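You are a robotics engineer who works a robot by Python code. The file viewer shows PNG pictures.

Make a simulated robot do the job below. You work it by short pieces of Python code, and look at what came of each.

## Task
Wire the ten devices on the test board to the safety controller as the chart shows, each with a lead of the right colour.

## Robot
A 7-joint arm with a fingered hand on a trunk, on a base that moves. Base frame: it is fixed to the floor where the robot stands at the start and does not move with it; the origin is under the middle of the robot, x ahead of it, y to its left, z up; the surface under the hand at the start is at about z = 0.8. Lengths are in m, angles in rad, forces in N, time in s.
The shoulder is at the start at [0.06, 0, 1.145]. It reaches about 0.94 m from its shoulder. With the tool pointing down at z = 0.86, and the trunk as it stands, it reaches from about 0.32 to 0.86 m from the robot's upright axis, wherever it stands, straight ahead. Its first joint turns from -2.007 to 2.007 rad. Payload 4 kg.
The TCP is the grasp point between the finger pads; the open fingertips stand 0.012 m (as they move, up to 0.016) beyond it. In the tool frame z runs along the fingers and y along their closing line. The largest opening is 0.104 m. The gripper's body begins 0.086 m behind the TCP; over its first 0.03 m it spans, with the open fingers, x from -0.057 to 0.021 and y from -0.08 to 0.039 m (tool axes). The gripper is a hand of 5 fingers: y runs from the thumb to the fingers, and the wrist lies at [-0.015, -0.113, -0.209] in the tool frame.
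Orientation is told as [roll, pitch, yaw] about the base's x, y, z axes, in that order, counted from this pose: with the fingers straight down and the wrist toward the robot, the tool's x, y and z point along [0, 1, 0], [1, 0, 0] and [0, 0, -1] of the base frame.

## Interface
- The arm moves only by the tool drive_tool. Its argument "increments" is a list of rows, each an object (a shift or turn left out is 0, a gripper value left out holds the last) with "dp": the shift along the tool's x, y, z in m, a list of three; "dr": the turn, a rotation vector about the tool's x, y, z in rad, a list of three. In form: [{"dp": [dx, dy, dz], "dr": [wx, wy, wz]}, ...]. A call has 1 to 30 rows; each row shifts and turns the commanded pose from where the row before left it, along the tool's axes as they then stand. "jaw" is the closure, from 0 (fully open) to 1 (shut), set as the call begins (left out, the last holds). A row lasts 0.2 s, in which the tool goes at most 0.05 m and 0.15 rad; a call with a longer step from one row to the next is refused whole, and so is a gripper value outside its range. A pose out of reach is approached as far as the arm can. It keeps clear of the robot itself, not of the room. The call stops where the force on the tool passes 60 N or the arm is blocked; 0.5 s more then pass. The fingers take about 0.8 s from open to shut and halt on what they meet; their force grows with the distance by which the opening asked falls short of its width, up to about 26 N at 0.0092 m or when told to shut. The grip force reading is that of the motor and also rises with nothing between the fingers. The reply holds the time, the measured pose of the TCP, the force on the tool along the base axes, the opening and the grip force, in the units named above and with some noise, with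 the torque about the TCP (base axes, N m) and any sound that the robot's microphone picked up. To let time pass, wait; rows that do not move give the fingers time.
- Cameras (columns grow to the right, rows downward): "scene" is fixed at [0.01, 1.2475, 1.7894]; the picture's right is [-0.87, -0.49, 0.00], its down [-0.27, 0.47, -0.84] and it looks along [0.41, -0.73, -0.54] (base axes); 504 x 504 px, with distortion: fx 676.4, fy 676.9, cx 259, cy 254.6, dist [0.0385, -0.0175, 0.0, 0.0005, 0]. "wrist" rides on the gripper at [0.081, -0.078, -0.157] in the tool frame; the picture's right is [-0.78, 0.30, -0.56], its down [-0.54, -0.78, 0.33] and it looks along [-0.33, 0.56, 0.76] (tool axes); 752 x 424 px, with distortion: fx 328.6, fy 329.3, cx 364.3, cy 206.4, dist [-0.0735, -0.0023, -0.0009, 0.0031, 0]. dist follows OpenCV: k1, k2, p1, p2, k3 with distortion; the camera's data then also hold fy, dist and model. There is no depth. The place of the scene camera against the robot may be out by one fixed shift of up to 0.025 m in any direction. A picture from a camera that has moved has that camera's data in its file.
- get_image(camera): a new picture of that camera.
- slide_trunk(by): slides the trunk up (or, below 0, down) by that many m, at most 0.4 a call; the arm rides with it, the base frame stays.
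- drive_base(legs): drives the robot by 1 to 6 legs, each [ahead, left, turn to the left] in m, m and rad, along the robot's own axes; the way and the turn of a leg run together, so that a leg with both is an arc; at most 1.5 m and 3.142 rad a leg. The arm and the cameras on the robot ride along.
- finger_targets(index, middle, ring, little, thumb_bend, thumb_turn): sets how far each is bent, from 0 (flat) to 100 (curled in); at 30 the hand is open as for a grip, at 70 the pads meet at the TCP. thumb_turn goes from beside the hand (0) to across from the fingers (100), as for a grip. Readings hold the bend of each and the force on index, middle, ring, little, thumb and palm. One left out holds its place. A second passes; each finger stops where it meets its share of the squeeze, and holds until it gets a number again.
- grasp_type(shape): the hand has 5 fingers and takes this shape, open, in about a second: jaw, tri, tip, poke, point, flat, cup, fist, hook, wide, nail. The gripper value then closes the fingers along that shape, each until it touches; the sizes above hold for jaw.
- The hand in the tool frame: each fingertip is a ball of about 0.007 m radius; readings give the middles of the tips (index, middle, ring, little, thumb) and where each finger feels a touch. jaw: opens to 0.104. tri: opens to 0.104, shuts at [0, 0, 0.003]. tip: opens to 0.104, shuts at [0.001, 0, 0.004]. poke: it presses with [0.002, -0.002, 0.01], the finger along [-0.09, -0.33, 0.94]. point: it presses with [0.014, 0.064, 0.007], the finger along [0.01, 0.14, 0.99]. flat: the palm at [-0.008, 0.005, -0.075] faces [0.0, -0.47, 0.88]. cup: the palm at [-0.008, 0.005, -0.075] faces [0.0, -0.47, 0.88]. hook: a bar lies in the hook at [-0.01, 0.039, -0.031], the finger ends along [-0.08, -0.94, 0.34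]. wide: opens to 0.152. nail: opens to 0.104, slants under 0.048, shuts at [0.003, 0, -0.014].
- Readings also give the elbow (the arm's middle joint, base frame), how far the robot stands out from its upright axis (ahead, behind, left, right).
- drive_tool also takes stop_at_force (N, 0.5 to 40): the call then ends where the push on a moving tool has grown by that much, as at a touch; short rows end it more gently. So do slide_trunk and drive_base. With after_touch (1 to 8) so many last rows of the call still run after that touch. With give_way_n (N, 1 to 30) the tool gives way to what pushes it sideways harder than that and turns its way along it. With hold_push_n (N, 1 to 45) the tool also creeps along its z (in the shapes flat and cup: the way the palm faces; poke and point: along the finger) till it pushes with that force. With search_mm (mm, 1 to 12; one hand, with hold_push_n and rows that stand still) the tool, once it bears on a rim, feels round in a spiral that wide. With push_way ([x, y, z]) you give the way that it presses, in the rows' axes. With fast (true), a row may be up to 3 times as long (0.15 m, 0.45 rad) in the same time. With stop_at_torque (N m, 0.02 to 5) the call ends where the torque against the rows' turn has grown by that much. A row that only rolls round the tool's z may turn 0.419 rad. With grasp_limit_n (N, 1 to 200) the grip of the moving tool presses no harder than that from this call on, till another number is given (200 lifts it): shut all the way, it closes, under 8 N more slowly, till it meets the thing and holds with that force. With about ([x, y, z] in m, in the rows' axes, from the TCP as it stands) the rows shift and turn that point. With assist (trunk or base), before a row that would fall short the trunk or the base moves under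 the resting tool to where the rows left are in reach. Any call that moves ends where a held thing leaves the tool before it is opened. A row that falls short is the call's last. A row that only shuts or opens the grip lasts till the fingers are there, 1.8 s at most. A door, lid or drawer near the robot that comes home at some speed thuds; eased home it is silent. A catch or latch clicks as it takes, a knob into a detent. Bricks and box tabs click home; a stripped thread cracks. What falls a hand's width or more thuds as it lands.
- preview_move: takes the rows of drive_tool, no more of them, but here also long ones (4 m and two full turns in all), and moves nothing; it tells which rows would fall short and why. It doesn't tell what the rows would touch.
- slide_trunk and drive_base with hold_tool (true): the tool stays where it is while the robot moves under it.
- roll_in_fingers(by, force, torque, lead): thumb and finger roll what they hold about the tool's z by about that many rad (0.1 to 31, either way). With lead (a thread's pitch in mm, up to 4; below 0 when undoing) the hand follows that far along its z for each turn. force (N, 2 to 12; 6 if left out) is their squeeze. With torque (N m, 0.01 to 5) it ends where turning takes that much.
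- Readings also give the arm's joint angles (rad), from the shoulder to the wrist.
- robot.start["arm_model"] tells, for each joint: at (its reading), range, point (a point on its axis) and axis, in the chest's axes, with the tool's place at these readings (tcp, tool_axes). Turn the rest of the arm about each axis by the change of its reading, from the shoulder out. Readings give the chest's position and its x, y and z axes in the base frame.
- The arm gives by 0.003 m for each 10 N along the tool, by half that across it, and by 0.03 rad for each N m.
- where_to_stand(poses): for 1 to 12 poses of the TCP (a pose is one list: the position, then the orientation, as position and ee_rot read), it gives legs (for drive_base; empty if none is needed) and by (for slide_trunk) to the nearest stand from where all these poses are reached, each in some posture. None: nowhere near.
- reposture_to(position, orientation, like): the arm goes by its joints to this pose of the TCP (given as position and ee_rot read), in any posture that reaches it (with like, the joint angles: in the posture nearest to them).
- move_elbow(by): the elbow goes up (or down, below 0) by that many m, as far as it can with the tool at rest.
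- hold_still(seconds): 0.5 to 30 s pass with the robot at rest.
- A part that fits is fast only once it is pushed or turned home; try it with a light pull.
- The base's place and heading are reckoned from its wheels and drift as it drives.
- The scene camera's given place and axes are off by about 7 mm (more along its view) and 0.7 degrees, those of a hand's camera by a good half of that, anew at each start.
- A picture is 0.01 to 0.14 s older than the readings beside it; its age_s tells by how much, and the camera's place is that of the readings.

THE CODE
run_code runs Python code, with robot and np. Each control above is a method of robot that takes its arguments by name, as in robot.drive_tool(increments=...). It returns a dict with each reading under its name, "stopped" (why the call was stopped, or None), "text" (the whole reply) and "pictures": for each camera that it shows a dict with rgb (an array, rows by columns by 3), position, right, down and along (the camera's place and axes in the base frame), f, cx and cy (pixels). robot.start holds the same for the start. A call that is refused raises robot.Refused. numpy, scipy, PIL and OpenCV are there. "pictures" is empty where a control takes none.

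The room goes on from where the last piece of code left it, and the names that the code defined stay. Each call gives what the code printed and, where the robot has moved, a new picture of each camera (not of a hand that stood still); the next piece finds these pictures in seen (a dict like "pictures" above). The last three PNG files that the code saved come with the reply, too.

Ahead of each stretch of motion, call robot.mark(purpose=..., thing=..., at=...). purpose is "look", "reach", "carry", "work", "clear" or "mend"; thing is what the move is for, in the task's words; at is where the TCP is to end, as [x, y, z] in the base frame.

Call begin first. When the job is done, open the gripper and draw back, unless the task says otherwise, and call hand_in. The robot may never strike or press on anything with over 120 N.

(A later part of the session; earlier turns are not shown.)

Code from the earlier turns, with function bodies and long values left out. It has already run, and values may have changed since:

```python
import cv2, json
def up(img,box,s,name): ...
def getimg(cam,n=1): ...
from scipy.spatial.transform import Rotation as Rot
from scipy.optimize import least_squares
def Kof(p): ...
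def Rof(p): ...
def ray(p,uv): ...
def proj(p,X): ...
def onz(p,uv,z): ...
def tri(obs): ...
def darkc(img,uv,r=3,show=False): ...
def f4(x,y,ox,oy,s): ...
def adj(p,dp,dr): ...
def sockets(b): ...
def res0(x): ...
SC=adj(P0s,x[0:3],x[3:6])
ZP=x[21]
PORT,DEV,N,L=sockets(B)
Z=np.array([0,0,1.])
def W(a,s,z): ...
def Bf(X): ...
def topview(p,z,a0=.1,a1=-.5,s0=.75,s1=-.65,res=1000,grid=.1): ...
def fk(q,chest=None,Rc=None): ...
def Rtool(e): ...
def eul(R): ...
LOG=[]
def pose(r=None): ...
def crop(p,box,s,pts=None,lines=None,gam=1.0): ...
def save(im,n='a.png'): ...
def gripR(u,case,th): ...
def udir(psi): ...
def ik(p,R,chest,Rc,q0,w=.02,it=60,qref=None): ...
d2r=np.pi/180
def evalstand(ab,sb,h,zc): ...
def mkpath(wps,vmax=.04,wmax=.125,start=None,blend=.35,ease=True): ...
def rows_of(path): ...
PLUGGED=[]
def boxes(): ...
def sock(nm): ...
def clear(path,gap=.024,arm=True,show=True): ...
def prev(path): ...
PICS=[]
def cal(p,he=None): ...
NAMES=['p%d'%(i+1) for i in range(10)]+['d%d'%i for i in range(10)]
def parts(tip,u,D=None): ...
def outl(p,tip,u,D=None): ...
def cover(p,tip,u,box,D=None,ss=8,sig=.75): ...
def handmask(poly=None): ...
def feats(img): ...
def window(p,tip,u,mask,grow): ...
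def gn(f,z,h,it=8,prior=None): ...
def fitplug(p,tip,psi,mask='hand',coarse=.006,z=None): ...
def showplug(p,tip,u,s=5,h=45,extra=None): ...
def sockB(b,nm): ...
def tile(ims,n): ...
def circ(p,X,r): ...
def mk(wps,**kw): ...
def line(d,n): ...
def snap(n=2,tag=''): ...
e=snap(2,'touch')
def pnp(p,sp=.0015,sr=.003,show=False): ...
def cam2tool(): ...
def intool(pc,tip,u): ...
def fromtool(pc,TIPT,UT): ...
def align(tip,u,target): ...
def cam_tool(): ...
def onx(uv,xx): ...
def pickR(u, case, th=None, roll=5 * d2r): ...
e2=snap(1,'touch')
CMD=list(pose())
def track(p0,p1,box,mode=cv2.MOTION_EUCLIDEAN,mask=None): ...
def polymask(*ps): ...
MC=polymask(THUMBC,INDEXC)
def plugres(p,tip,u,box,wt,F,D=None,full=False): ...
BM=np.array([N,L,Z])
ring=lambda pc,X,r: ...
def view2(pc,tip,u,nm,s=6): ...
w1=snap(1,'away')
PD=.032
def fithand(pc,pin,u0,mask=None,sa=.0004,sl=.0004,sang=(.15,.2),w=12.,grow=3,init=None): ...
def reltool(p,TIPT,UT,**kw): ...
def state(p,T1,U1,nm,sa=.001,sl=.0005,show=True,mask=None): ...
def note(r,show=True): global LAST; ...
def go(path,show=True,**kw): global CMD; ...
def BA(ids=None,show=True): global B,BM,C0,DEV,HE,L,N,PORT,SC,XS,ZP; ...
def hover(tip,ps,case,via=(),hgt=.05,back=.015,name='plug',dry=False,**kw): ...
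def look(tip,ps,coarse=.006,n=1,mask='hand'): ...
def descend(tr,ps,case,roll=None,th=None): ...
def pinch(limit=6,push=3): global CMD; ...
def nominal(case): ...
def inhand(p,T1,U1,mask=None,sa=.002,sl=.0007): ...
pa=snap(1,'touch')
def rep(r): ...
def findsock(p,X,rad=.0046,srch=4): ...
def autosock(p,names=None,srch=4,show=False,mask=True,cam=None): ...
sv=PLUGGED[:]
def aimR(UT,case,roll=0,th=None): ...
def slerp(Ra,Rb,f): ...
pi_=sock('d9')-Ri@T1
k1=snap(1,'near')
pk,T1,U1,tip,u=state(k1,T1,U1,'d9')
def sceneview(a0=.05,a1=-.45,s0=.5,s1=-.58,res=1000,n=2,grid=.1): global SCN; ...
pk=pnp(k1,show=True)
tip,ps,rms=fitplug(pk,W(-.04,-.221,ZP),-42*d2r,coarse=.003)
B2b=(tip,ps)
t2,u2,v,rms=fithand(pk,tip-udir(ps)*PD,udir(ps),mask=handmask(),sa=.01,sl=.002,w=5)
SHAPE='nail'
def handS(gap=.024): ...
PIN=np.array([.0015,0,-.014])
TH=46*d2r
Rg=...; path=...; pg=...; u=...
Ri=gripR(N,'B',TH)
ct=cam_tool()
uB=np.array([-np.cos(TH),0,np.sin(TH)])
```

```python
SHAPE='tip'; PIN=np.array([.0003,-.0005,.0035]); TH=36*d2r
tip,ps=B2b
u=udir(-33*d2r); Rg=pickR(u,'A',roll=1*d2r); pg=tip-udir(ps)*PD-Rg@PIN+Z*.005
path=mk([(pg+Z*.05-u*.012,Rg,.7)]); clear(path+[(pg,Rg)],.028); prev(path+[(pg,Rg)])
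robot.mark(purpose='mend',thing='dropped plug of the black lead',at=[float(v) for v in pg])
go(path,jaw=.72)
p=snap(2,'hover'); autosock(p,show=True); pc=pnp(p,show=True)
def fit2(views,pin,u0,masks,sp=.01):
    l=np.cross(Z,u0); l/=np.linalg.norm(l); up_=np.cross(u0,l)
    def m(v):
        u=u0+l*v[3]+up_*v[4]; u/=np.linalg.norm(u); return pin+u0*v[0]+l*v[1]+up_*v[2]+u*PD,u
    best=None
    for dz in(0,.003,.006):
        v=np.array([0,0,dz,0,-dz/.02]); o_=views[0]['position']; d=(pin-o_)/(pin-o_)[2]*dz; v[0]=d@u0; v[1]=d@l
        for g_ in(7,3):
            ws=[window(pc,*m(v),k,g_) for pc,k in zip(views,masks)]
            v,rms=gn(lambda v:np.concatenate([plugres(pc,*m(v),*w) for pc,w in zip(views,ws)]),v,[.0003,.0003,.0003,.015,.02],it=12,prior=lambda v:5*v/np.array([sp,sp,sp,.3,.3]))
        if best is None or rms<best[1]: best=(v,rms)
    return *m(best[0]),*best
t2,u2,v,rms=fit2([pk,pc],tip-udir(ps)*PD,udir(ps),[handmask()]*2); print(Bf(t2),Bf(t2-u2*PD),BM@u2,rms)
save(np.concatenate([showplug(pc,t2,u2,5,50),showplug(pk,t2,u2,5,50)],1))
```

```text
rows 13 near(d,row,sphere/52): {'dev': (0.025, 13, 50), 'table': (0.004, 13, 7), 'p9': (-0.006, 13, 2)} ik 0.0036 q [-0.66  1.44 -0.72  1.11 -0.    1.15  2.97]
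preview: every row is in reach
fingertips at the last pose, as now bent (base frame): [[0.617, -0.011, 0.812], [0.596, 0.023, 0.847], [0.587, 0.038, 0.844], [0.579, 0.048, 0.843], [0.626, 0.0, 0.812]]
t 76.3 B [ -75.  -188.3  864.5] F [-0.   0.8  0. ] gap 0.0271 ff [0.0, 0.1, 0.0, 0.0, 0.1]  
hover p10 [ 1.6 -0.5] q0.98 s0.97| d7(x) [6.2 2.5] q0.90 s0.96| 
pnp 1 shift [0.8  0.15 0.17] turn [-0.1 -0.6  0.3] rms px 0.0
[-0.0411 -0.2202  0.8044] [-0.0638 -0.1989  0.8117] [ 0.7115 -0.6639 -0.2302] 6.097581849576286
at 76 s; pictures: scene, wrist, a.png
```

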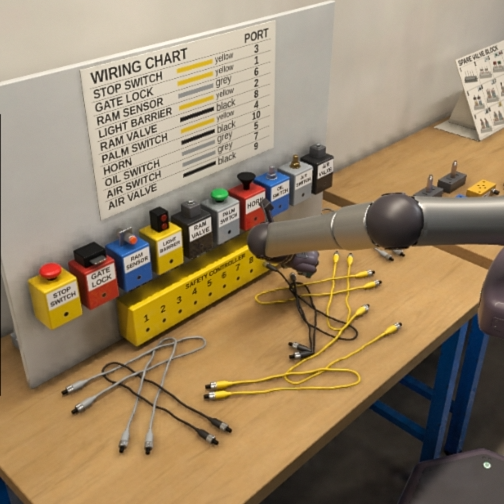

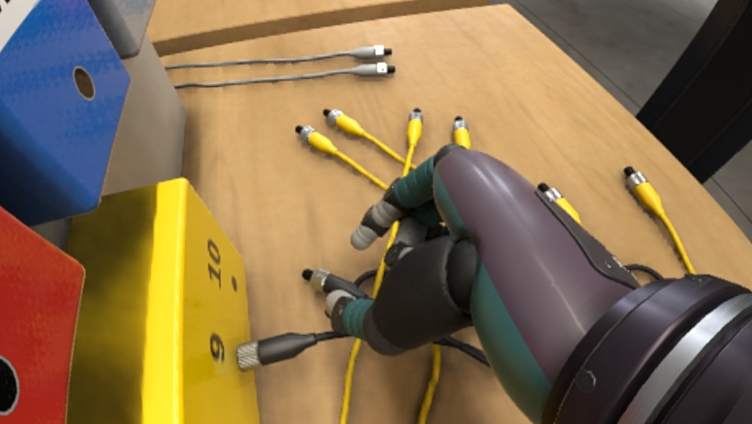

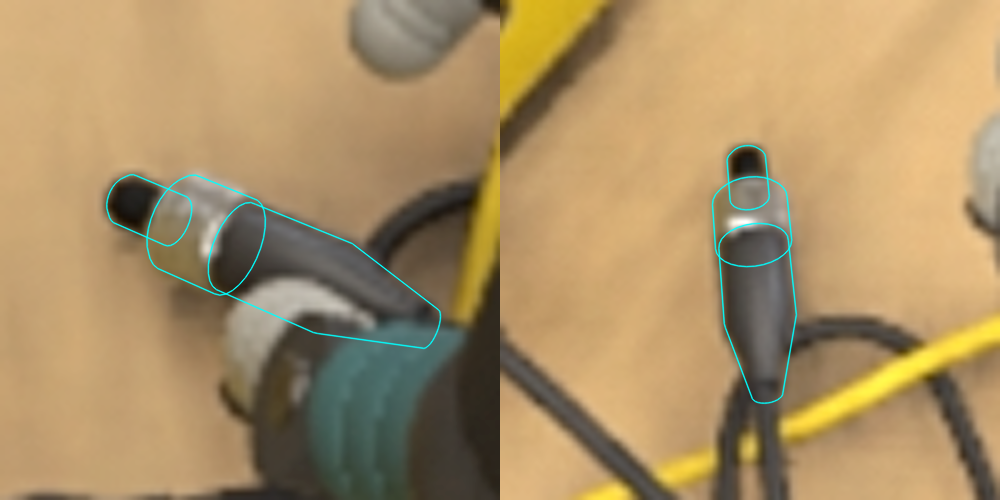

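```python
PD=.029
c0=cal(p); X=t2-u2*PD; X=c0['position']+Rof(c0)@Rof(pc).T@(X-pc['position'])
Rg=pickR(udir(-35*d2r),'A',roll=0); pg=X-Rg@PIN; pg[2]=.8120
path=mk([(pg+Z*.022,Rg,.4),(pg+Z*.004,Rg,.3)]); clear(path); go(path)
r=go(line(-Z*.007,7),stop_at_force=2.); pa=snap(1,'touch')
r=go(line(np.zeros(3),1),jaw=1,grasp_limit_n=6); rep(r); pb=snap(1,'closed')
r=go(line(Z*.010,2),grasp_limit_n=26); rep(r); pc_=snap(1,'lift')
u0=np.array([np.cos(49*d2r),0,np.sin(49*d2r)]); T1,U1=PIN+u0*PD,u0
for p_ in(pb,pc_): T1,U1=inhand(p_,T1,U1)
save(tile([crop(p_,(290,220,390,320),4,gam=.8) for p_ in(pa,pb,pc_)],3))
```

```text
rows 6 near(d,row,sphere/52): {'dev': (0.019, 5, 50), 'table': (0.005, 6, 0), 'p9': (-0.007, 4, 2)} ik 0.0027 q [-0.65  1.46 -0.74  1.07  0.02  1.21  2.97]
t 78.2 B [ -64.5 -197.1  818.2] F [-2.4  0.5  9.4] gap 0.0267 ff [0.0, 0.0, 0.1, 0.1, 0.1]  
   off by [0.4 3.1 2.2] mm 0.021 rad q [-0.737, 1.522, -0.923, 1.091, 0.246, 1.194, 2.859]
t 79.7 B [ -64.  -197.1  818. ] F [-1.5  0.6  7.4] gap 0.0268 ff [0.0, 0.0, 0.1, 0.0, 0.0]  STOP stopped in row 5: the force on the tool changed by as much as was aske
   off by [0.8 3.  9. ] mm 0.021 rad q [-0.731, 1.524, -0.923, 1.084, 0.246, 1.197, 2.859]
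t 81.8 B [ -64.2 -198.9  815.4] F [-0.5 -0.2  2.5] gap 0.0076 ff [6.9, 0.1, 0.1, 0.0, 6.9]  touch [(0, [1.9, 4.5, 5.1]), (4, [0.1, -9.5, 3.1])] 
   off by [-0.2 -1.8 -2.6] mm 0.01 rad q [-0.73, 1.531, -0.923, 1.079, 0.244, 1.204, 2.861]
      tips [  0.4  10.1   4.7   0.2 -15.2   3.7]
t 82.7 B [ -65.  -198.   825.7] F [ 0.1  1.3 -0.7] gap 0.0043 ff [25.0, 0.1, 0.1, 0.1, 25.2]  touch [(0, [1.3, 5.5, 5.3]), (4, [-2.5, -9.5, 3.1])] 
   off by [-1.  -0.9 -2.3] mm 0.012 rad q [-0.738, 1.511, -0.929, 1.096, 0.241, 1.206, 2.85]
      tips [  2.2   9.2   4.9  -3.2 -13.4   2.4]
in hand: pin [ 1.1 -2.7  5.4] yaw 4.7 tilt 47.7 rms 4.6
in hand: pin [ 0.  -3.   4.3] yaw -4.8 tilt 49.4 rms 4.1
at 83 s; pictures: scene, wrist, a.png
```

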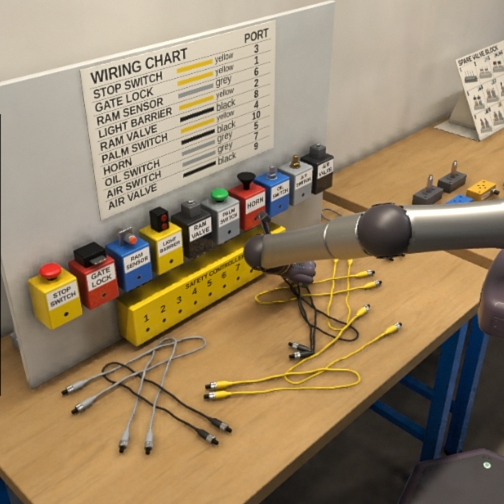

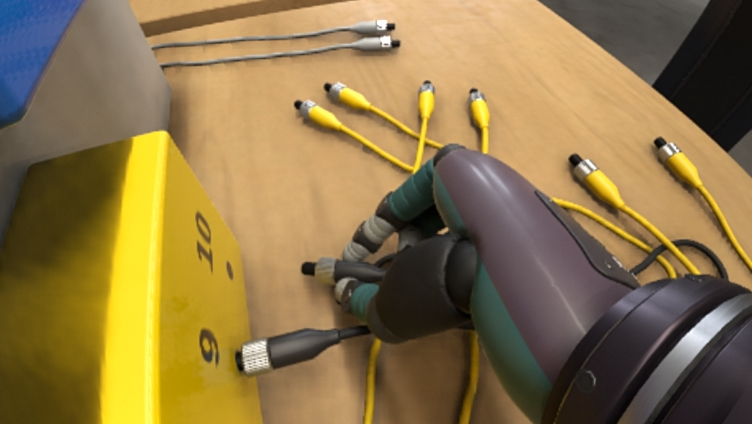

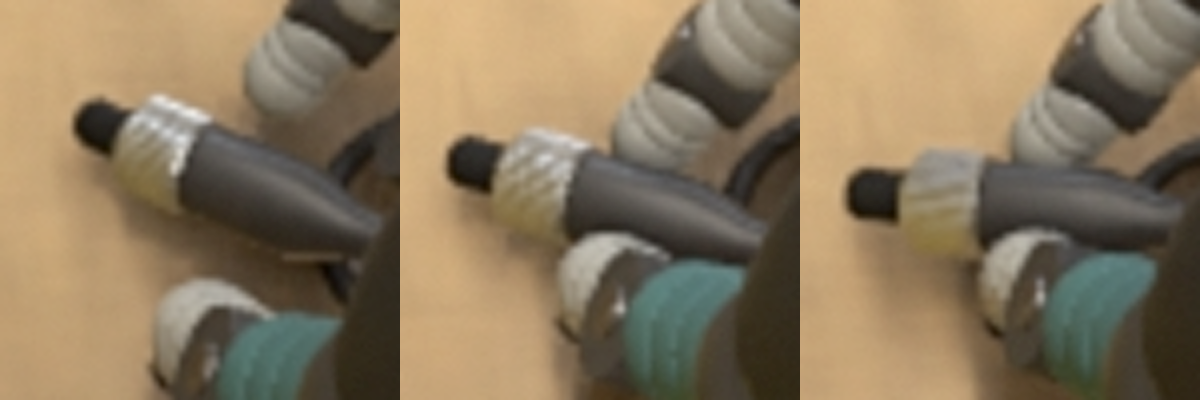

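```python
robot.mark(purpose='carry',thing='black lead to the AIR VALVE',at=[float(v) for v in sock('d9')-N*.02])
R2=pickR(udir(-15*d2r),'A',th=42*d2r,roll=0)
path=mk([(CMD[0]+Z*.025-L*.03-N*.008,CMD[1],.4),(W(-.07,-.35,.885),R2,.55)]); clear(path,.012)
r=go(path,grasp_limit_n=14); rep(r)
k1=snap(1,'way'); T1,U1=inhand(k1,T1,U1); pc=cal(k1); save(showplug(pc,*fromtool(pc,T1,U1),4,50))
```

```text
rows 11 near(d,row,sphere/52): {'dev': (0.021, 0, 50), 'table': (0.017, 0, 7), 'p9': (-0.003, 0, 2)} ik 0.0001 q [-0.67  1.21 -0.84  1.74 -0.39  0.44  2.97]
t 85.5 B [ -69.5 -349.6  882.5] F [-0.7 -0.1  0. ] gap 0.0033 ff [7.5, 0.1, 0.0, 0.0, 7.7]  touch [(0, [0.7, 3.1, 4.8]), (4, [-5.6, -11.4, 3.8])] 
   off by [ 0.5  0.4 -2.5] mm 0.015 rad q [-0.78, 1.365, -1.019, 1.726, 0.133, 0.443, 2.566]
      tips [  3.5   6.6   4.6  -4.1 -15.4   3.3]
in hand: pin [-1.7 -5.4  5.1] yaw -5.1 tilt 45.1 rms 6.5
at 86 s; pictures: scene, wrist, a.png
```

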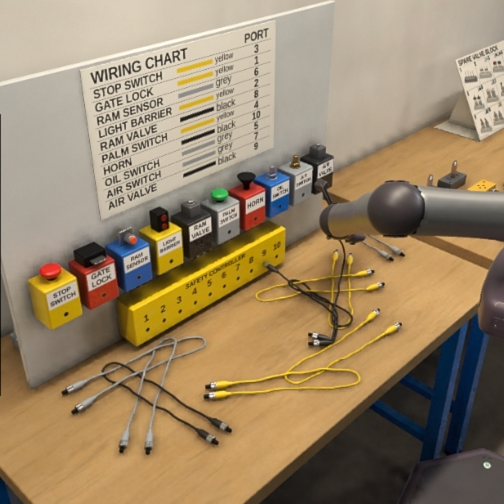

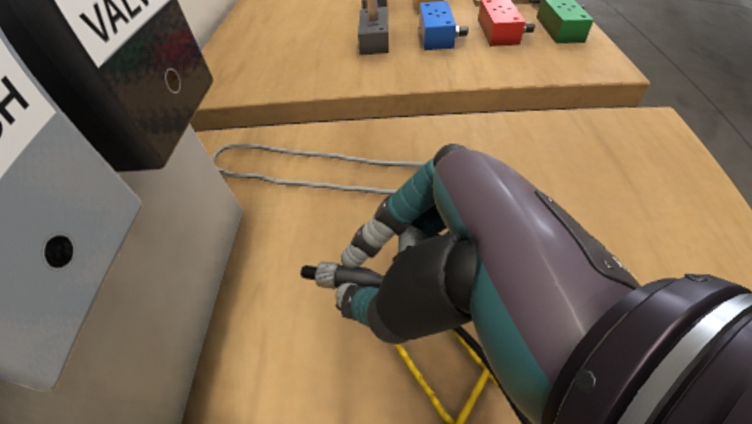

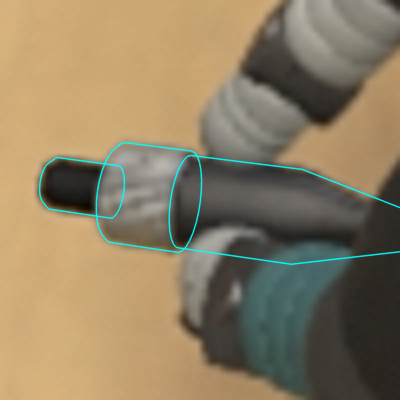

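```python
R2=pickR(udir(-15*d2r),'A',th=36*d2r,roll=0); pg=W(-.066,-.272,.8155)
robot.mark(purpose='mend',thing='plug of the black lead, grip anew',at=[float(v) for v in pg])
path=mk([(pg+Z*.025,R2,.5),(pg,R2,.3)]); clear(path,.012); r=go(path); rep(r)
r=go(line(np.zeros(3),1),jaw=.72)
R3=pickR(udir(-10*d2r),'A',th=26*d2r,roll=0)
r=go(mk([(pg+Z*.03-N*.003,R3,.5)]))
SHAPE='nail'; PIN=np.array([.0015,0,-.014]); TH=25*d2r; PD=.031
note(robot.grasp_type(shape='nail'),False); r=go(line(np.zeros(3),1),jaw=.76); rep(r)
MNO=polymask([(337,290),(345,280),(364,280),(371,294),(380,290),(384,255),(361,240),(372,205),(405,160),(448,142),(490,152),(640,280),(752,280),(752,424),(400,380),(322,350)])
p,pc,tip,ps,tr=look(W(-.038,-.277,ZP),-10*d2r,coarse=.009,mask=MNO); save(showplug(pc,tip,udir(ps),5,50))
```

```text
rows 9 near(d,row,sphere/52): {'table': (0.005, 9, 0)} ik 0.0 q [-0.72  1.38 -0.8   1.5  -0.09  0.63  2.79]
t 88.0 B [ -67.2 -272.3  816. ] F [-0.8  0.1  4.3] gap 0.0017 ff [10.3, 0.0, 0.0, 0.1, 11.7]  touch [(0, [2.2, 1.9, 4.9]), (4, [-5.6, -10.8, 6.4])] 
      tips [  5.8   6.    4.3  -5.9 -15.2   3.5]
t 89.7 B [ -66.  -273.6  814.8] F [-0.1 -0.1  1.7] gap 0.0313 ff [0.1, 0.1, 0.1, 0.1, 0.1]  
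t 91.3 B [ -70.5 -272.7  844.7] F [0.4 0.2 0.1] gap 0.0313 ff [0.0, 0.1, 0.0, 0.1, 0.0]  
   off by [-1.5 -0.7 -0.8] mm 0.013 rad q [-0.705, 1.283, -0.852, 1.532, 0.082, 0.674, 2.386]
t 94.1 B [ -70.3 -272.8  844.9] F [0.1 0.2 0.1] gap 0.0248 ff [0.1, 0.1, 0.0, 0.0, 0.0]  
      tips [  2.3  18.  -14.3   2.9 -20.3 -15.3]
pnp 1 shift [0.38 0.26 0.1 ] turn [ 0.1 -0.3  0.1] rms px 0.0
plug [-0.0287 -0.29    0.8076] -10.4 4.3
at 94 s; pictures: scene, wrist, a.png
```

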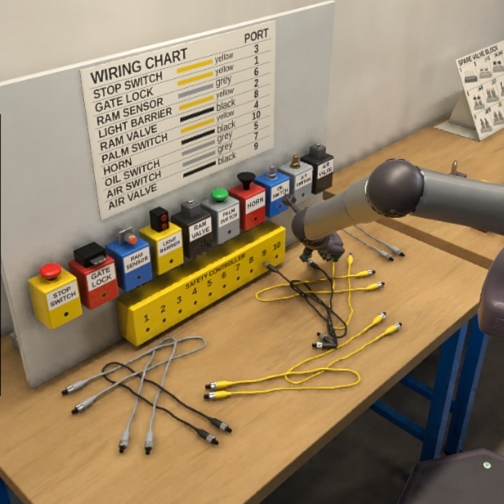

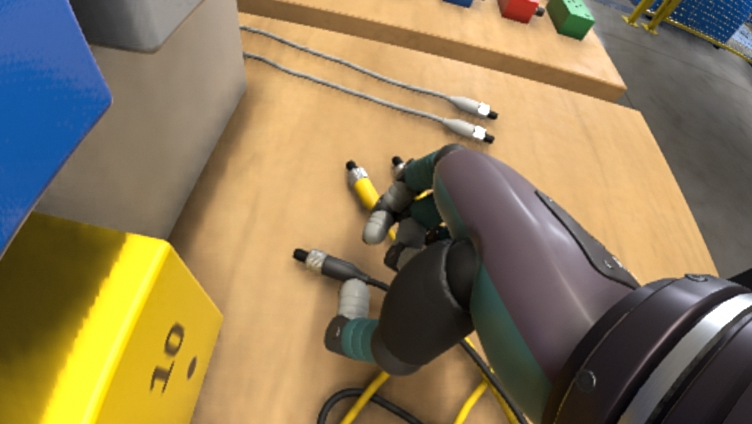

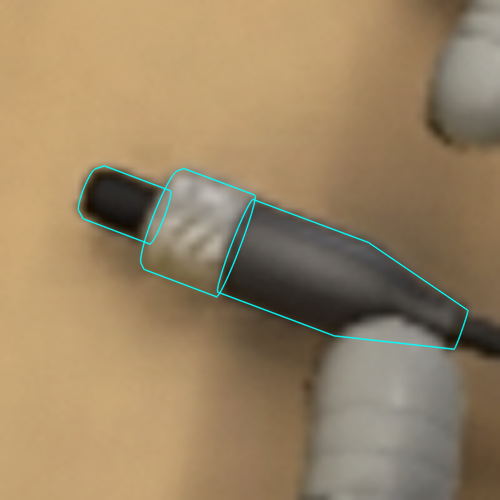

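```python
u=udir(ps); Rg=pickR(u,'A',roll=0); pg=tr-u*PD-Rg@np.array([.0022,-.001,-.0145])+Z*.001
path=mk([(pg+Z*.018,Rg,.4),(pg+Z*.005,Rg,.3)]); clear(path); go(path)
r=go(line(-Z*.010,10),stop_at_force=2.); rep(r); print(r['bend'])
p_,R_=pose(); print('ball heights',((np.array(r['fingertips'])@R_.T+p_)[:,2]*1000).round(1))
pa=snap(1,'touch'); save(crop(pa,(290,200,440,350),5,gam=.7))
```

```text
rows 6 near(d,row,sphere/52): {'dev': (0.013, 5, 50), 'table': (0.005, 6, 7)} ik 0.0 q [-0.56  1.32 -0.7   1.44 -0.11  0.64  2.54]
t 95.8 B [ -54.8 -288.2  798.6] F [-0.4 -0.6 -0.2] gap 0.0254 ff [0.0, 0.0, 0.1, 0.1, 0.1]  
t 97.7 B [ -56.7 -288.2  794.2] F [ 0.3 -0.1  0.9] gap 0.0254 ff [0.1, 0.5, 0.1, 0.1, 0.1]  touch [(1, [-12.3, 1.1, -24.0])] STOP stopped in row 7: the force on the tool changed by as much as was aske
   off by [-0.9 -1.8  4.8] mm 0.01 rad q [-0.625, 1.395, -0.813, 1.436, 0.11, 0.646, 2.395]
      tips [  2.3  19.6 -14.2   2.9 -20.3 -15.3]
[71.0, 93.0, 95.0, 96.0, 50.0, 100.0]
ball heights [808.2 832.5 834.  835.1 809.1]
at 98 s; pictures: scene, wrist, a.png
```

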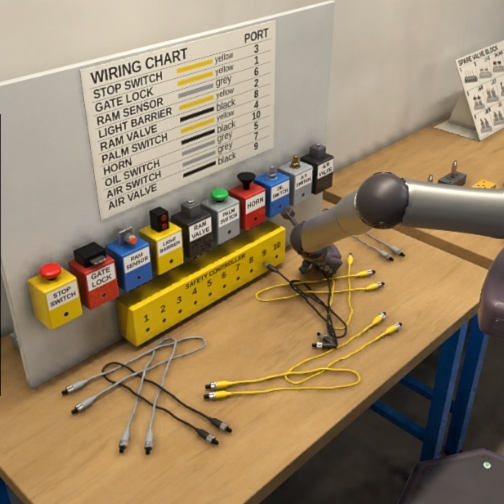

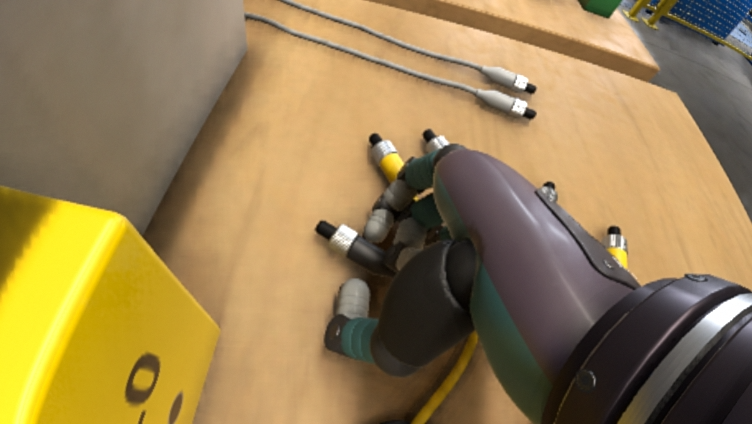

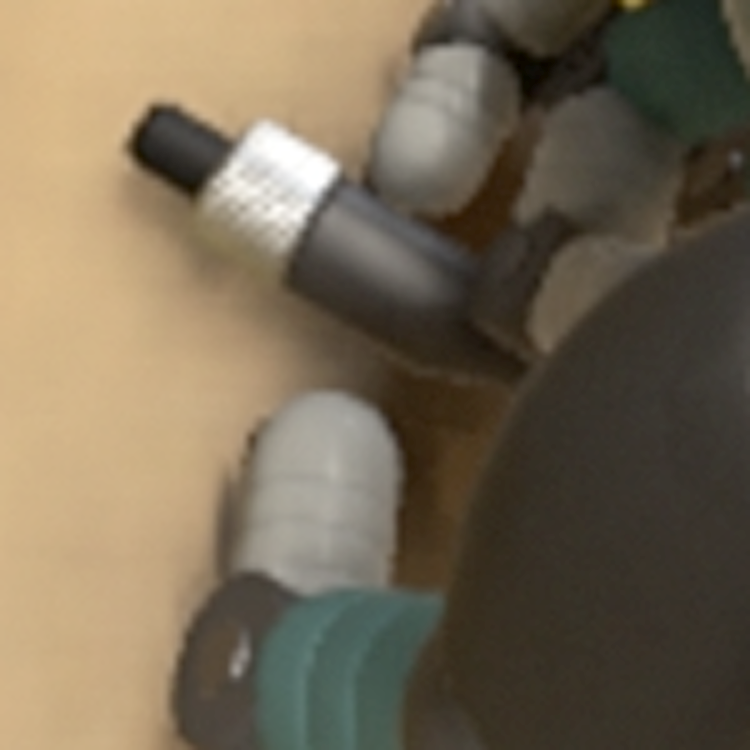

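```python
r=go(line(np.zeros(3),1),jaw=1,grasp_limit_n=7); rep(r); print(r['bend']); pb=snap(1,'closed')
r=go(line(Z*.012,2),grasp_limit_n=10); rep(r); print(r['bend']); pc_=snap(1,'lift')
save(tile([crop(p_,(300,200,420,330),5,gam=.7) for p_ in(pb,pc_)],2))
```

```text
t 99.2 B [ -56.6 -288.2  794.3] F [ 0.2 -0.   0.2] gap 0.0105 ff [6.1, 0.1, 0.0, 0.0, 6.2]  touch [(0, [4.7, 6.1, -14.1]), (4, [1.9, -8.9, -15.0])] 
      tips [  3.3  10.3 -13.6   3.  -14.  -14.6]
[74.0, 95.0, 98.0, 99.0, 50.0, 100.0]
t 100.3 B [ -55.  -288.6  805.6] F [ 0.6  0.8 -0.3] gap 0.0095 ff [8.7, 0.0, 0.0, 0.0, 8.6]  touch [(0, [3.8, 6.2, -12.8]), (4, [2.6, -7.8, -14.9])] 
      tips [  3.3  10.3 -13.6   3.  -14.  -14.6]
[74.0, 100.0, 100.0, 100.0, 50.0, 100.0]
at 100 s; pictures: scene, wrist, a.png
```

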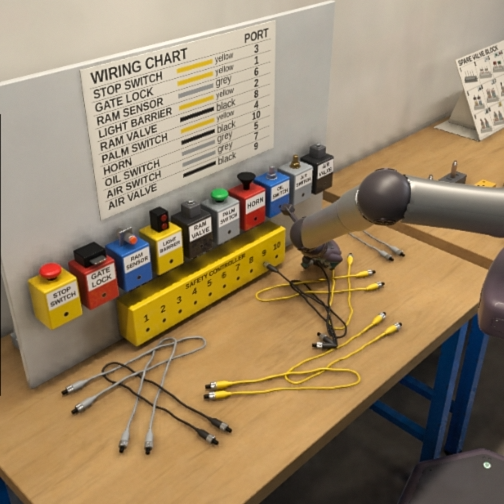

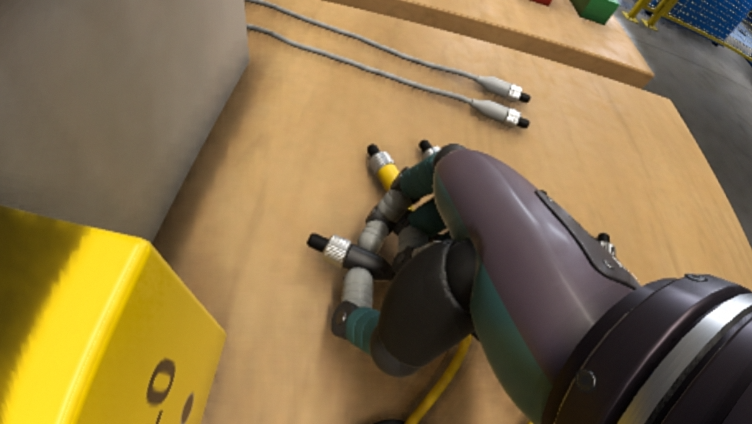

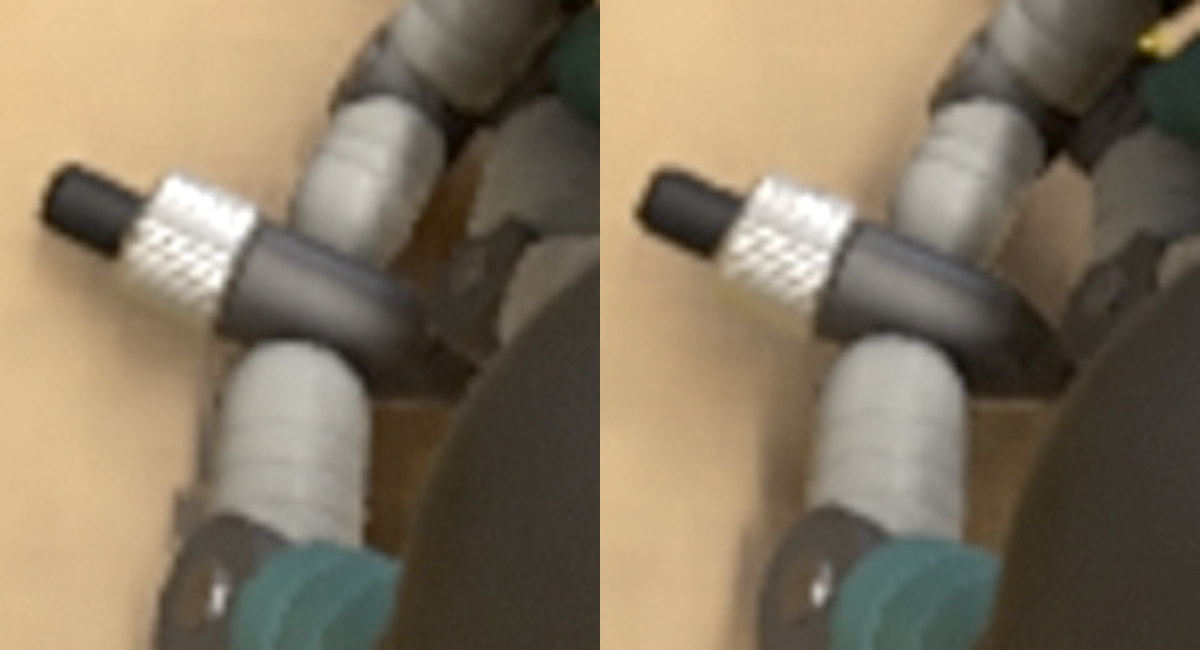

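```python
MC_TIP=MC
MC_NAIL=polymask([(341,290),(343,274),(348,267),(357,265),(366,267),(374,275),(375,290),(378,305),(383,288),(391,276),(392,266),(386,262),(388,250),(400,238),(460,200),(752,280),(752,424),(365,424),(325,330)],
                 [(356,248),(357,236),(364,215),(385,195),(400,210),(390,236),(384,250),(378,257),(368,252)])
MC=MC_NAIL
def nominal(case,th=None):
    th=TH if th is None else th; u=np.array([np.cos(th)*(1 if case=='A' else -1),0,np.sin(th)]); return np.array([.003,-.001,-.0141])+u*PD,u
for p_ in(pb,pc_): T1,U1=inhand(p_,*nominal('A',16*d2r))
pc=cal(pc_); q=dict(pc); q['rgb']=(pc_['rgb']*np.where(MC,.6,1)[...,None]).astype(np.uint8); save(showplug(q,*fromtool(pc,T1,U1),5,55))
```

```text
in hand: pin [  3.   -0.9 -14. ] yaw 3.1 tilt 26.8 rms 6.2
in hand: pin [  3.   -0.6 -13.5] yaw 2.6 tilt 27.3 rms 6.1
at 100 s; pictures: a.png
```

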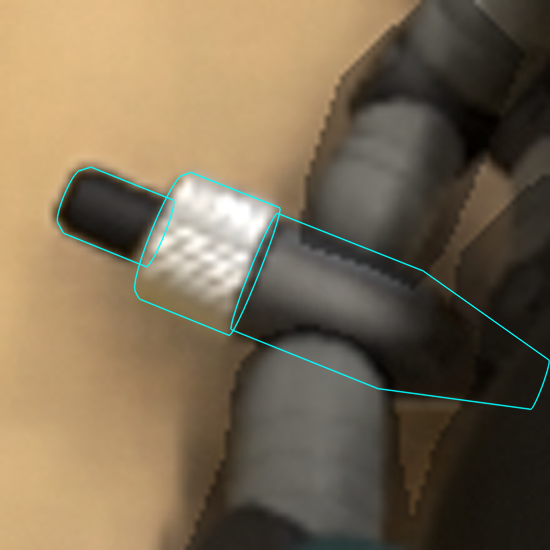

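```python
Ri=aimR(U1,'A'); pi_=sock('d9')-Ri@T1
robot.mark(purpose='carry',thing='black lead to the AIR VALVE',at=[float(v) for v in pi_+N*.011])
path=mk([(CMD[0]+Z*.04-N*.018-L*.03,CMD[1],.4),(pi_-N*.045-Z*.02,Ri,.55),(pi_-N*.018,Ri,.35)]); clear(path,.012)
r=go(path,grasp_limit_n=12); rep(r)
k1=snap(1,'near'); autosock(k1,show=True); pk,T1,U1,tip,u=state(k1,T1,U1,'d9'); save(view2(pk,tip,u,'d9'))
```

```text
rows 14 near(d,row,sphere/52): {'dev': (0.013, 0, 50), 'table': (0.012, 0, 7)} ik 0.0 q [-0.44  0.85 -0.79  1.75 -0.39  0.4   2.23]
t 103.5 B [ -45.6 -385.8  973.5] F [-0.1  0.2 -0.9] gap 0.0092 ff [9.9, 0.0, 0.0, 0.1, 9.7]  touch [(0, [3.9, 6.1, -14.4]), (4, [2.5, -8.1, -14.3])] 
      tips [  4.5  11.  -14.3   3.  -14.  -14.6]
near d8 [2.7 0.5] q0.98 s0.93| d9(x) [2.1 0.4] q0.35 s0.98| 
in hand: pin [  3.3  -1.2 -13.1] yaw 2.8 tilt 19.8 rms 7.0 | tip-socket [-16.8   1.6   3.7] dir [ 0.991 -0.008  0.131] n 1
at 104 s; pictures: scene, wrist, a.png
```

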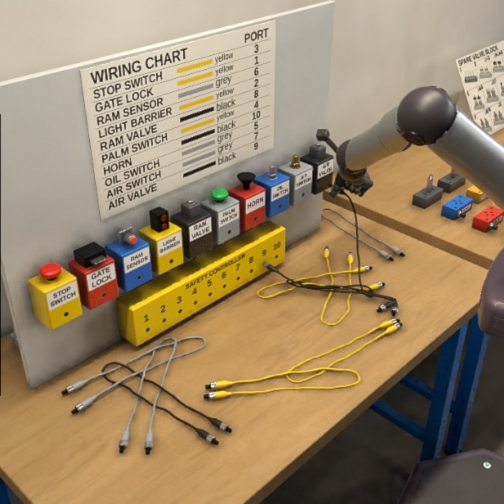

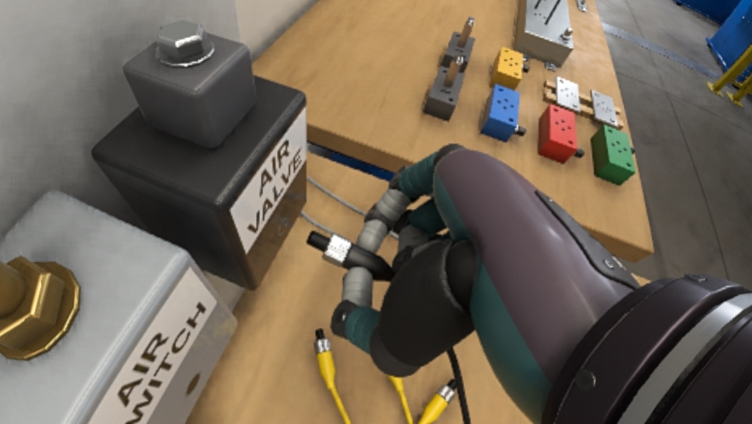

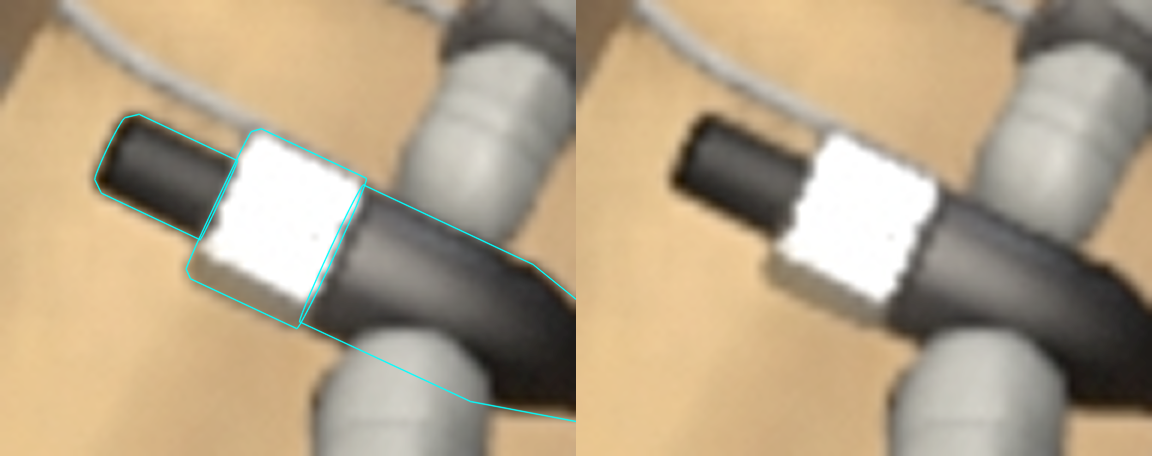

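```python
k1b=snap(5,'near'); autosock(k1b,show=True); pk=pnp(k1b,show=True)
f=findsock(pk,sock('d9'),srch=2); print(f,proj(pk,sock('d9')))
bx=(255,205,325,275)
save(np.concatenate([crop(pk,bx,7,None,[ring(pk,sock('d9'),.0049)],.5),crop(pk,bx,7,gam=.5)],1))
save(topview(dict(SC,rgb=getimg('scene',2)['rgb']),ZP-.004,a0=.05,a1=-.45,s0=.15,s1=-.58,res=1400),'b.png')
```

```text
near d8 [3.  0.7] q0.98 s0.93| d9(x) [2.2 0.5] q0.44 s1.00| 
pnp 1 shift [1.09 0.24 0.34] turn [-0.  -0.8  0. ] rms px 0.0
(array([283.4075, 226.0028]), array([ 82.9342,  85.965 , 111.722 ]), np.float64(4.086189078640769), np.float64(1.0045904556612235), np.float64(0.4278984101379333)) [[283.4458 226.1715]]
at 105 s; pictures: a.png, b.png
```

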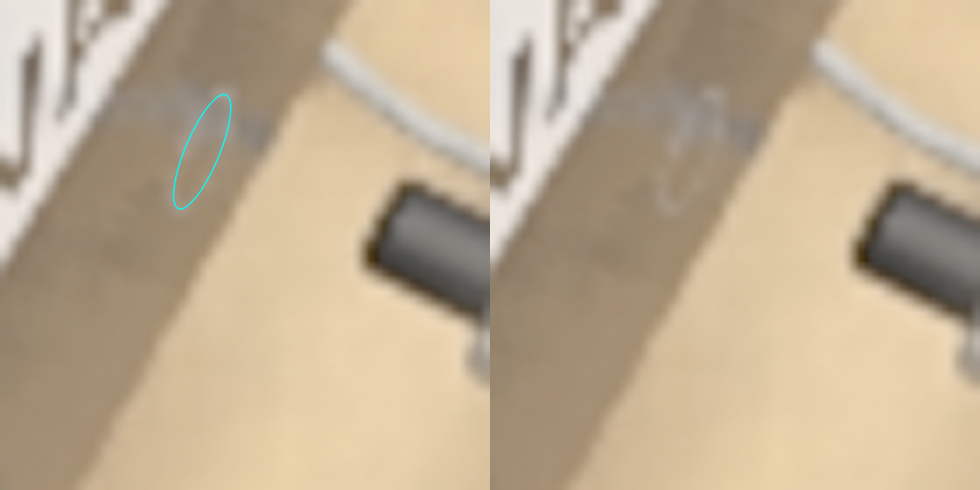

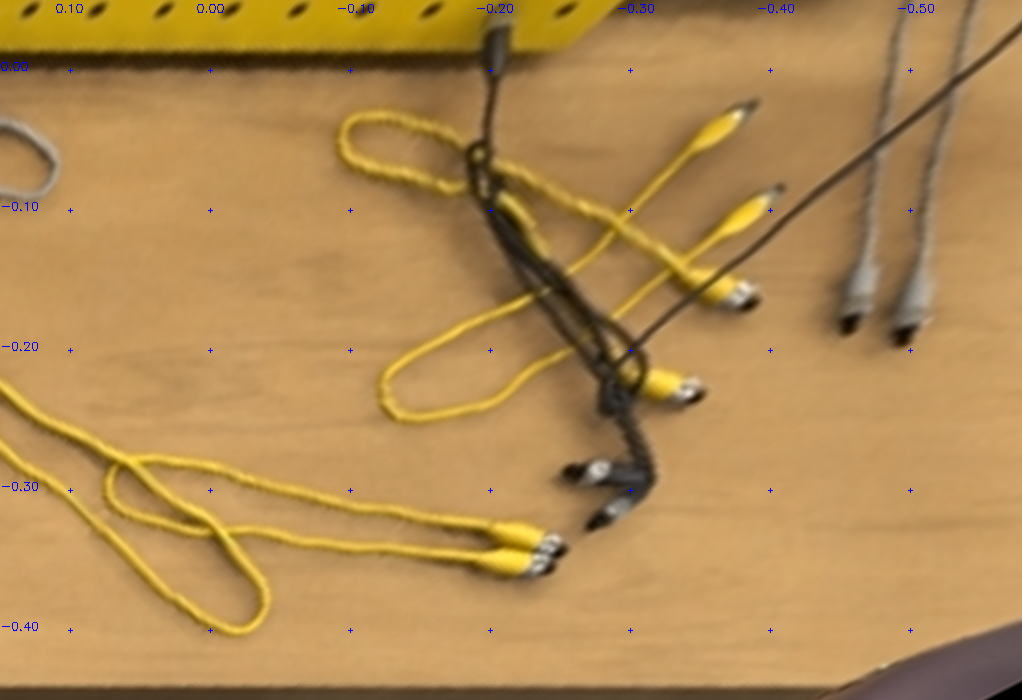

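```python
k1b['obs']['d9']=f[0]
def state2(p,T1,U1,nm,sa=.001,sl=.0005,prior=None,detect=True):
    """plug pose in the hand and against the socket; prior: world offset of the camera from the last view"""
    c0=cal(p)
    if prior is not None: c0=adj(c0,prior[0],prior[1])
    if detect: autosock(p,cam=c0)
    ks=list(p['obs']); pc=c0
    if ks:
        X=np.array([sock(k) for k in ks]); uv=np.array([p['obs'][k] for k in ks]); sp=.001 if prior is None else .0006
        o=least_squares(lambda d:np.r_[d[:3]/sp,d[3:]/.002,(proj(adj(c0,d[:3],d[3:]),X)-uv).ravel()/.15],np.zeros(6),x_scale=.001,loss='soft_l1',f_scale=2); pc=adj(c0,o.x[:3],o.x[3:])
    c00=cal(p); off=(pc['position']-c00['position'],Rot.from_matrix(Rof(pc)@Rof(c00).T).as_rotvec())
    t_,u_,rms=reltool(p,T1,U1,sa=sa,sl=sl,w=20); tip,u=fromtool(pc,t_,u_)
    print('in hand: pin',((t_-u_*PD)*1000).round(1),'yaw',round(u_[1]/d2r,1),'tilt',round(np.arctan2(u_[2],abs(u_[0]))/d2r,1),'rms',round(rms,1),'| tip-socket',((Bf(tip)-Bf(sock(nm)))*1000).round(1),'dir',(BM@u).round(3),ks,'cam off',(BM@off[0]*1000).round(1))
    return dict(pc=pc,T=t_,U=u_,tip=tip,u=u,off=off,rms=rms,p=p)
def tooltilt(R): return np.arcsin(R[:,2]@N)
def align2(st,target,thmin):
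    """turn the axis toward N, keeping the tool's lean above thmin; returns pose and the plug's direction there"""
    u=st['u']; dR=Rot.from_rotvec(np.cross(u,N)).as_matrix(); th=tooltilt(dR@CMD[1])
    if th<thmin: dR=Rot.from_rotvec(-L*(thmin-th)).as_matrix()@dR
    return target+dR@(CMD[0]-st['tip']),dR@CMD[1],dR@u
st=state2(k1b,T1,U1,'d9',detect=False)
p_,R_,u_=align2(st,sock('d9')-N*.0045,22*d2r); print(tooltilt(R_)/d2r,BM@u_)
robot.mark(purpose='work',thing='black plug into the AIR VALVE',at=[float(v) for v in p_+N*.015])
path=mk([(p_,R_,.25)]); clear(path,.012); r=go(path)
k2=snap(1,'near'); st2=state2(k2,st['T'],st['U'],'d9',prior=st['off']); save(view2(st2['pc'],st2['tip'],st2['u'],'d9'))
```

```text
in hand: pin [  3.3  -1.2 -12.9] yaw 2.1 tilt 16.9 rms 6.6 | tip-socket [-16.6   2.5   5.4] dir [0.983 0.004 0.182] ['d8', 'd9'] cam off [1.1 0.2 0.2]
21.998989842701597 [0.9958 0.     0.0918]
rows 5 near(d,row,sphere/52): {} ik 0.0 q [-0.41  0.88 -0.79  1.65 -0.21  0.52  2.  ]
t 106.7 B [ -34.5 -386.9  971.5] F [-0.6  0.2  0.2] gap 0.0095 ff [9.6, 0.0, 0.1, 0.0, 9.4]  touch [(0, [4.5, 6.4, -13.6]), (4, [1.9, -9.0, -14.1])] 
in hand: pin [  3.   -1.1 -12.3] yaw 2.5 tilt 16.2 rms 6.7 | tip-socket [-4.1 -1.6  0.1] dir [ 0.995 -0.003  0.1  ] [] cam off [1.1 0.2 0.2]
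at 107 s; pictures: scene, wrist, a.png
```

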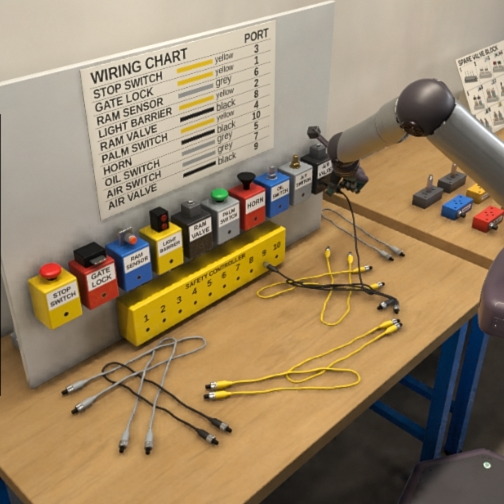

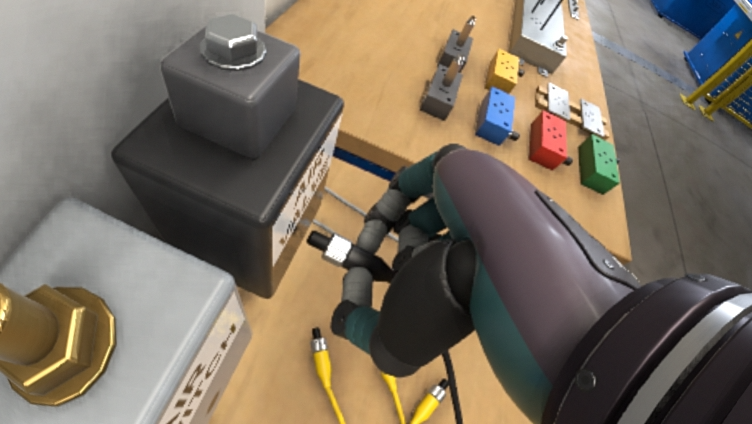

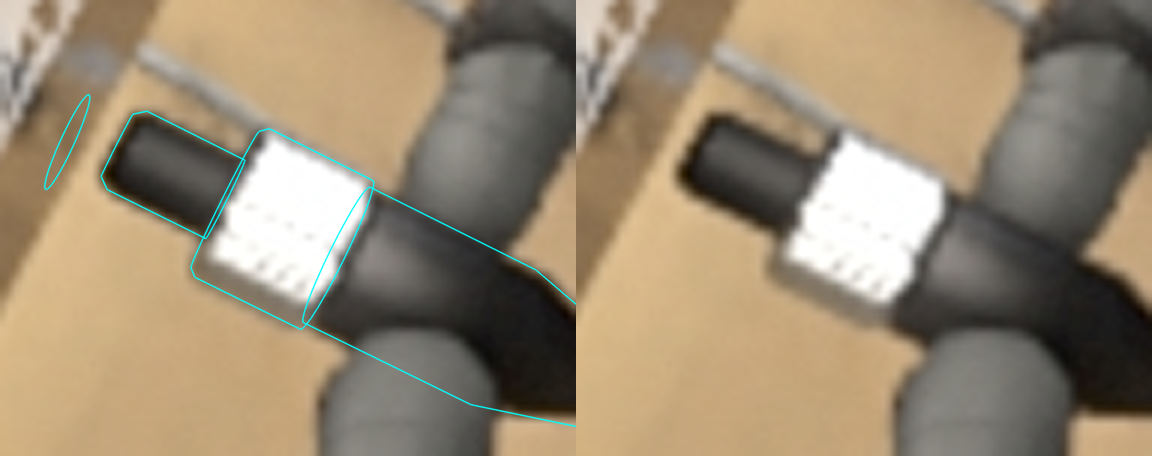

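```python
def touchmid(n=4):
    o=[]
    for l_ in LOG[::-1]:
        t=l_.get('touch')
        if not t or t[0] is None or t[4] is None: break
        o.append((np.array(t[0])+np.array(t[4]))/2)
        if len(o)>=n: break
    return np.mean(o,0) if o else None
def reltool(p,T1,U1,mask=None,pin=None,**kw):
    """fit of the held plug in tool axes; its depth along the line of sight is tied to the touch readings"""
    ct=dict(cam_tool(),rgb=p['rgb']); mask=MC if mask is None else mask
    p0=T1-U1*PD; tm=touchmid() if pin is None else pin; d=p0-ct['position']; d/=np.linalg.norm(d)
    if tm is not None:
        Pp=np.eye(3)-np.outer(U1,U1); p0=p0+d*((Pp@d)@(tm-p0))/((Pp@d)@d)
    e1=np.cross(d,U1); e1/=np.linalg.norm(e1); e2=np.cross(e1,d); l=np.array([0,1.,0])-U1*U1[1]; l/=np.linalg.norm(l); w=np.cross(U1,l)
    def m(v):
        u=U1+l*v[2]+w*v[3]; u/=np.linalg.norm(u); return p0+e1*v[0]+e2*v[1]+u*PD,u
    v=np.zeros(4)
    for g_ in(6,3):
        box,wt,F=window(ct,*m(v),mask,g_)
        v,rms=gn(lambda v:plugres(ct,*m(v),box,wt,F),v,[.0002,.0002,.01,.025],it=12,prior=lambda v:20*v/np.array([.002,kw.get('sa',.001),.2,.25]))
    return *m(v),rms
print(touchmid()*1000)
for P_ in(pc_,k1,k1b,k2): inhand(P_,*nominal('A',22*d2r))
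st2=state2(k2,st2['T'],st2['U'],'d9',prior=st['off'],detect=False)
def poke(st,nm,depth=.003,step=.0013,F=2.5):
    e=BM@(sock(nm)-st['tip']); p0=CMD[0]+L*e[1]+Z*e[2]+N*max(0,e[0]-.003); n=int(np.ceil((min(e[0],.003)+depth)/step))
    path=[tuple(CMD),(p0,CMD[1])]+[(p0+N*(min(e[0],.003)+depth)*k/n,CMD[1]) for k in range(1,n+1)]
    before=[CMD[0].copy(),CMD[1].copy()]; r=go(path,stop_at_force=F); return r
r=poke(st2,'d9')
k3=snap(1,'push'); st3=state2(k3,st2['T'],st2['U'],'d9',prior=st['off'])
tip,u=fromtool(st3['pc'],st2['T'],st2['U']); print('predicted',(Bf(tip)-Bf(sock('d9')))*1000); save(view2(st3['pc'],tip,u,'d9'))
```

```text
[  3.225  -1.125 -14.15 ]
in hand: pin [  3.3  -1.  -14.2] yaw 3.0 tilt 28.0 rms 6.1
in hand: pin [  3.5  -1.5 -13.8] yaw 2.9 tilt 20.0 rms 7.0
in hand: pin [  3.5  -1.6 -13.7] yaw 2.2 tilt 17.3 rms 6.6
in hand: pin [  3.5  -1.8 -13.6] yaw 2.6 tilt 16.4 rms 6.8
in hand: pin [  3.5  -1.8 -13.7] yaw 2.8 tilt 16.8 rms 6.8 | tip-socket [-4.2 -1.1  1.3] dir [ 0.996 -0.008  0.09 ] [] cam off [1.1 0.2 0.2]
t 108.2 B [ -28.3 -387.   970.5] F [-2.4 -0.3 -1.5] gap 0.0095 ff [10.2, 0.0, 0.0, 0.0, 9.2]  touch [(0, [3.5, 6.1, -13.5]), (4, [2.2, -8.8, -14.3])] 
in hand: pin [  3.1  -1.6 -13.8] yaw 4.3 tilt 16.2 rms 7.6 | tip-socket [ 3.2 -2.1  1.1] dir [ 0.994 -0.037  0.099] [] cam off [1.1 0.2 0.2]
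predicted [ 3.6146 -0.9955  0.8929]
at 108 s; pictures: scene, wrist, a.png
```

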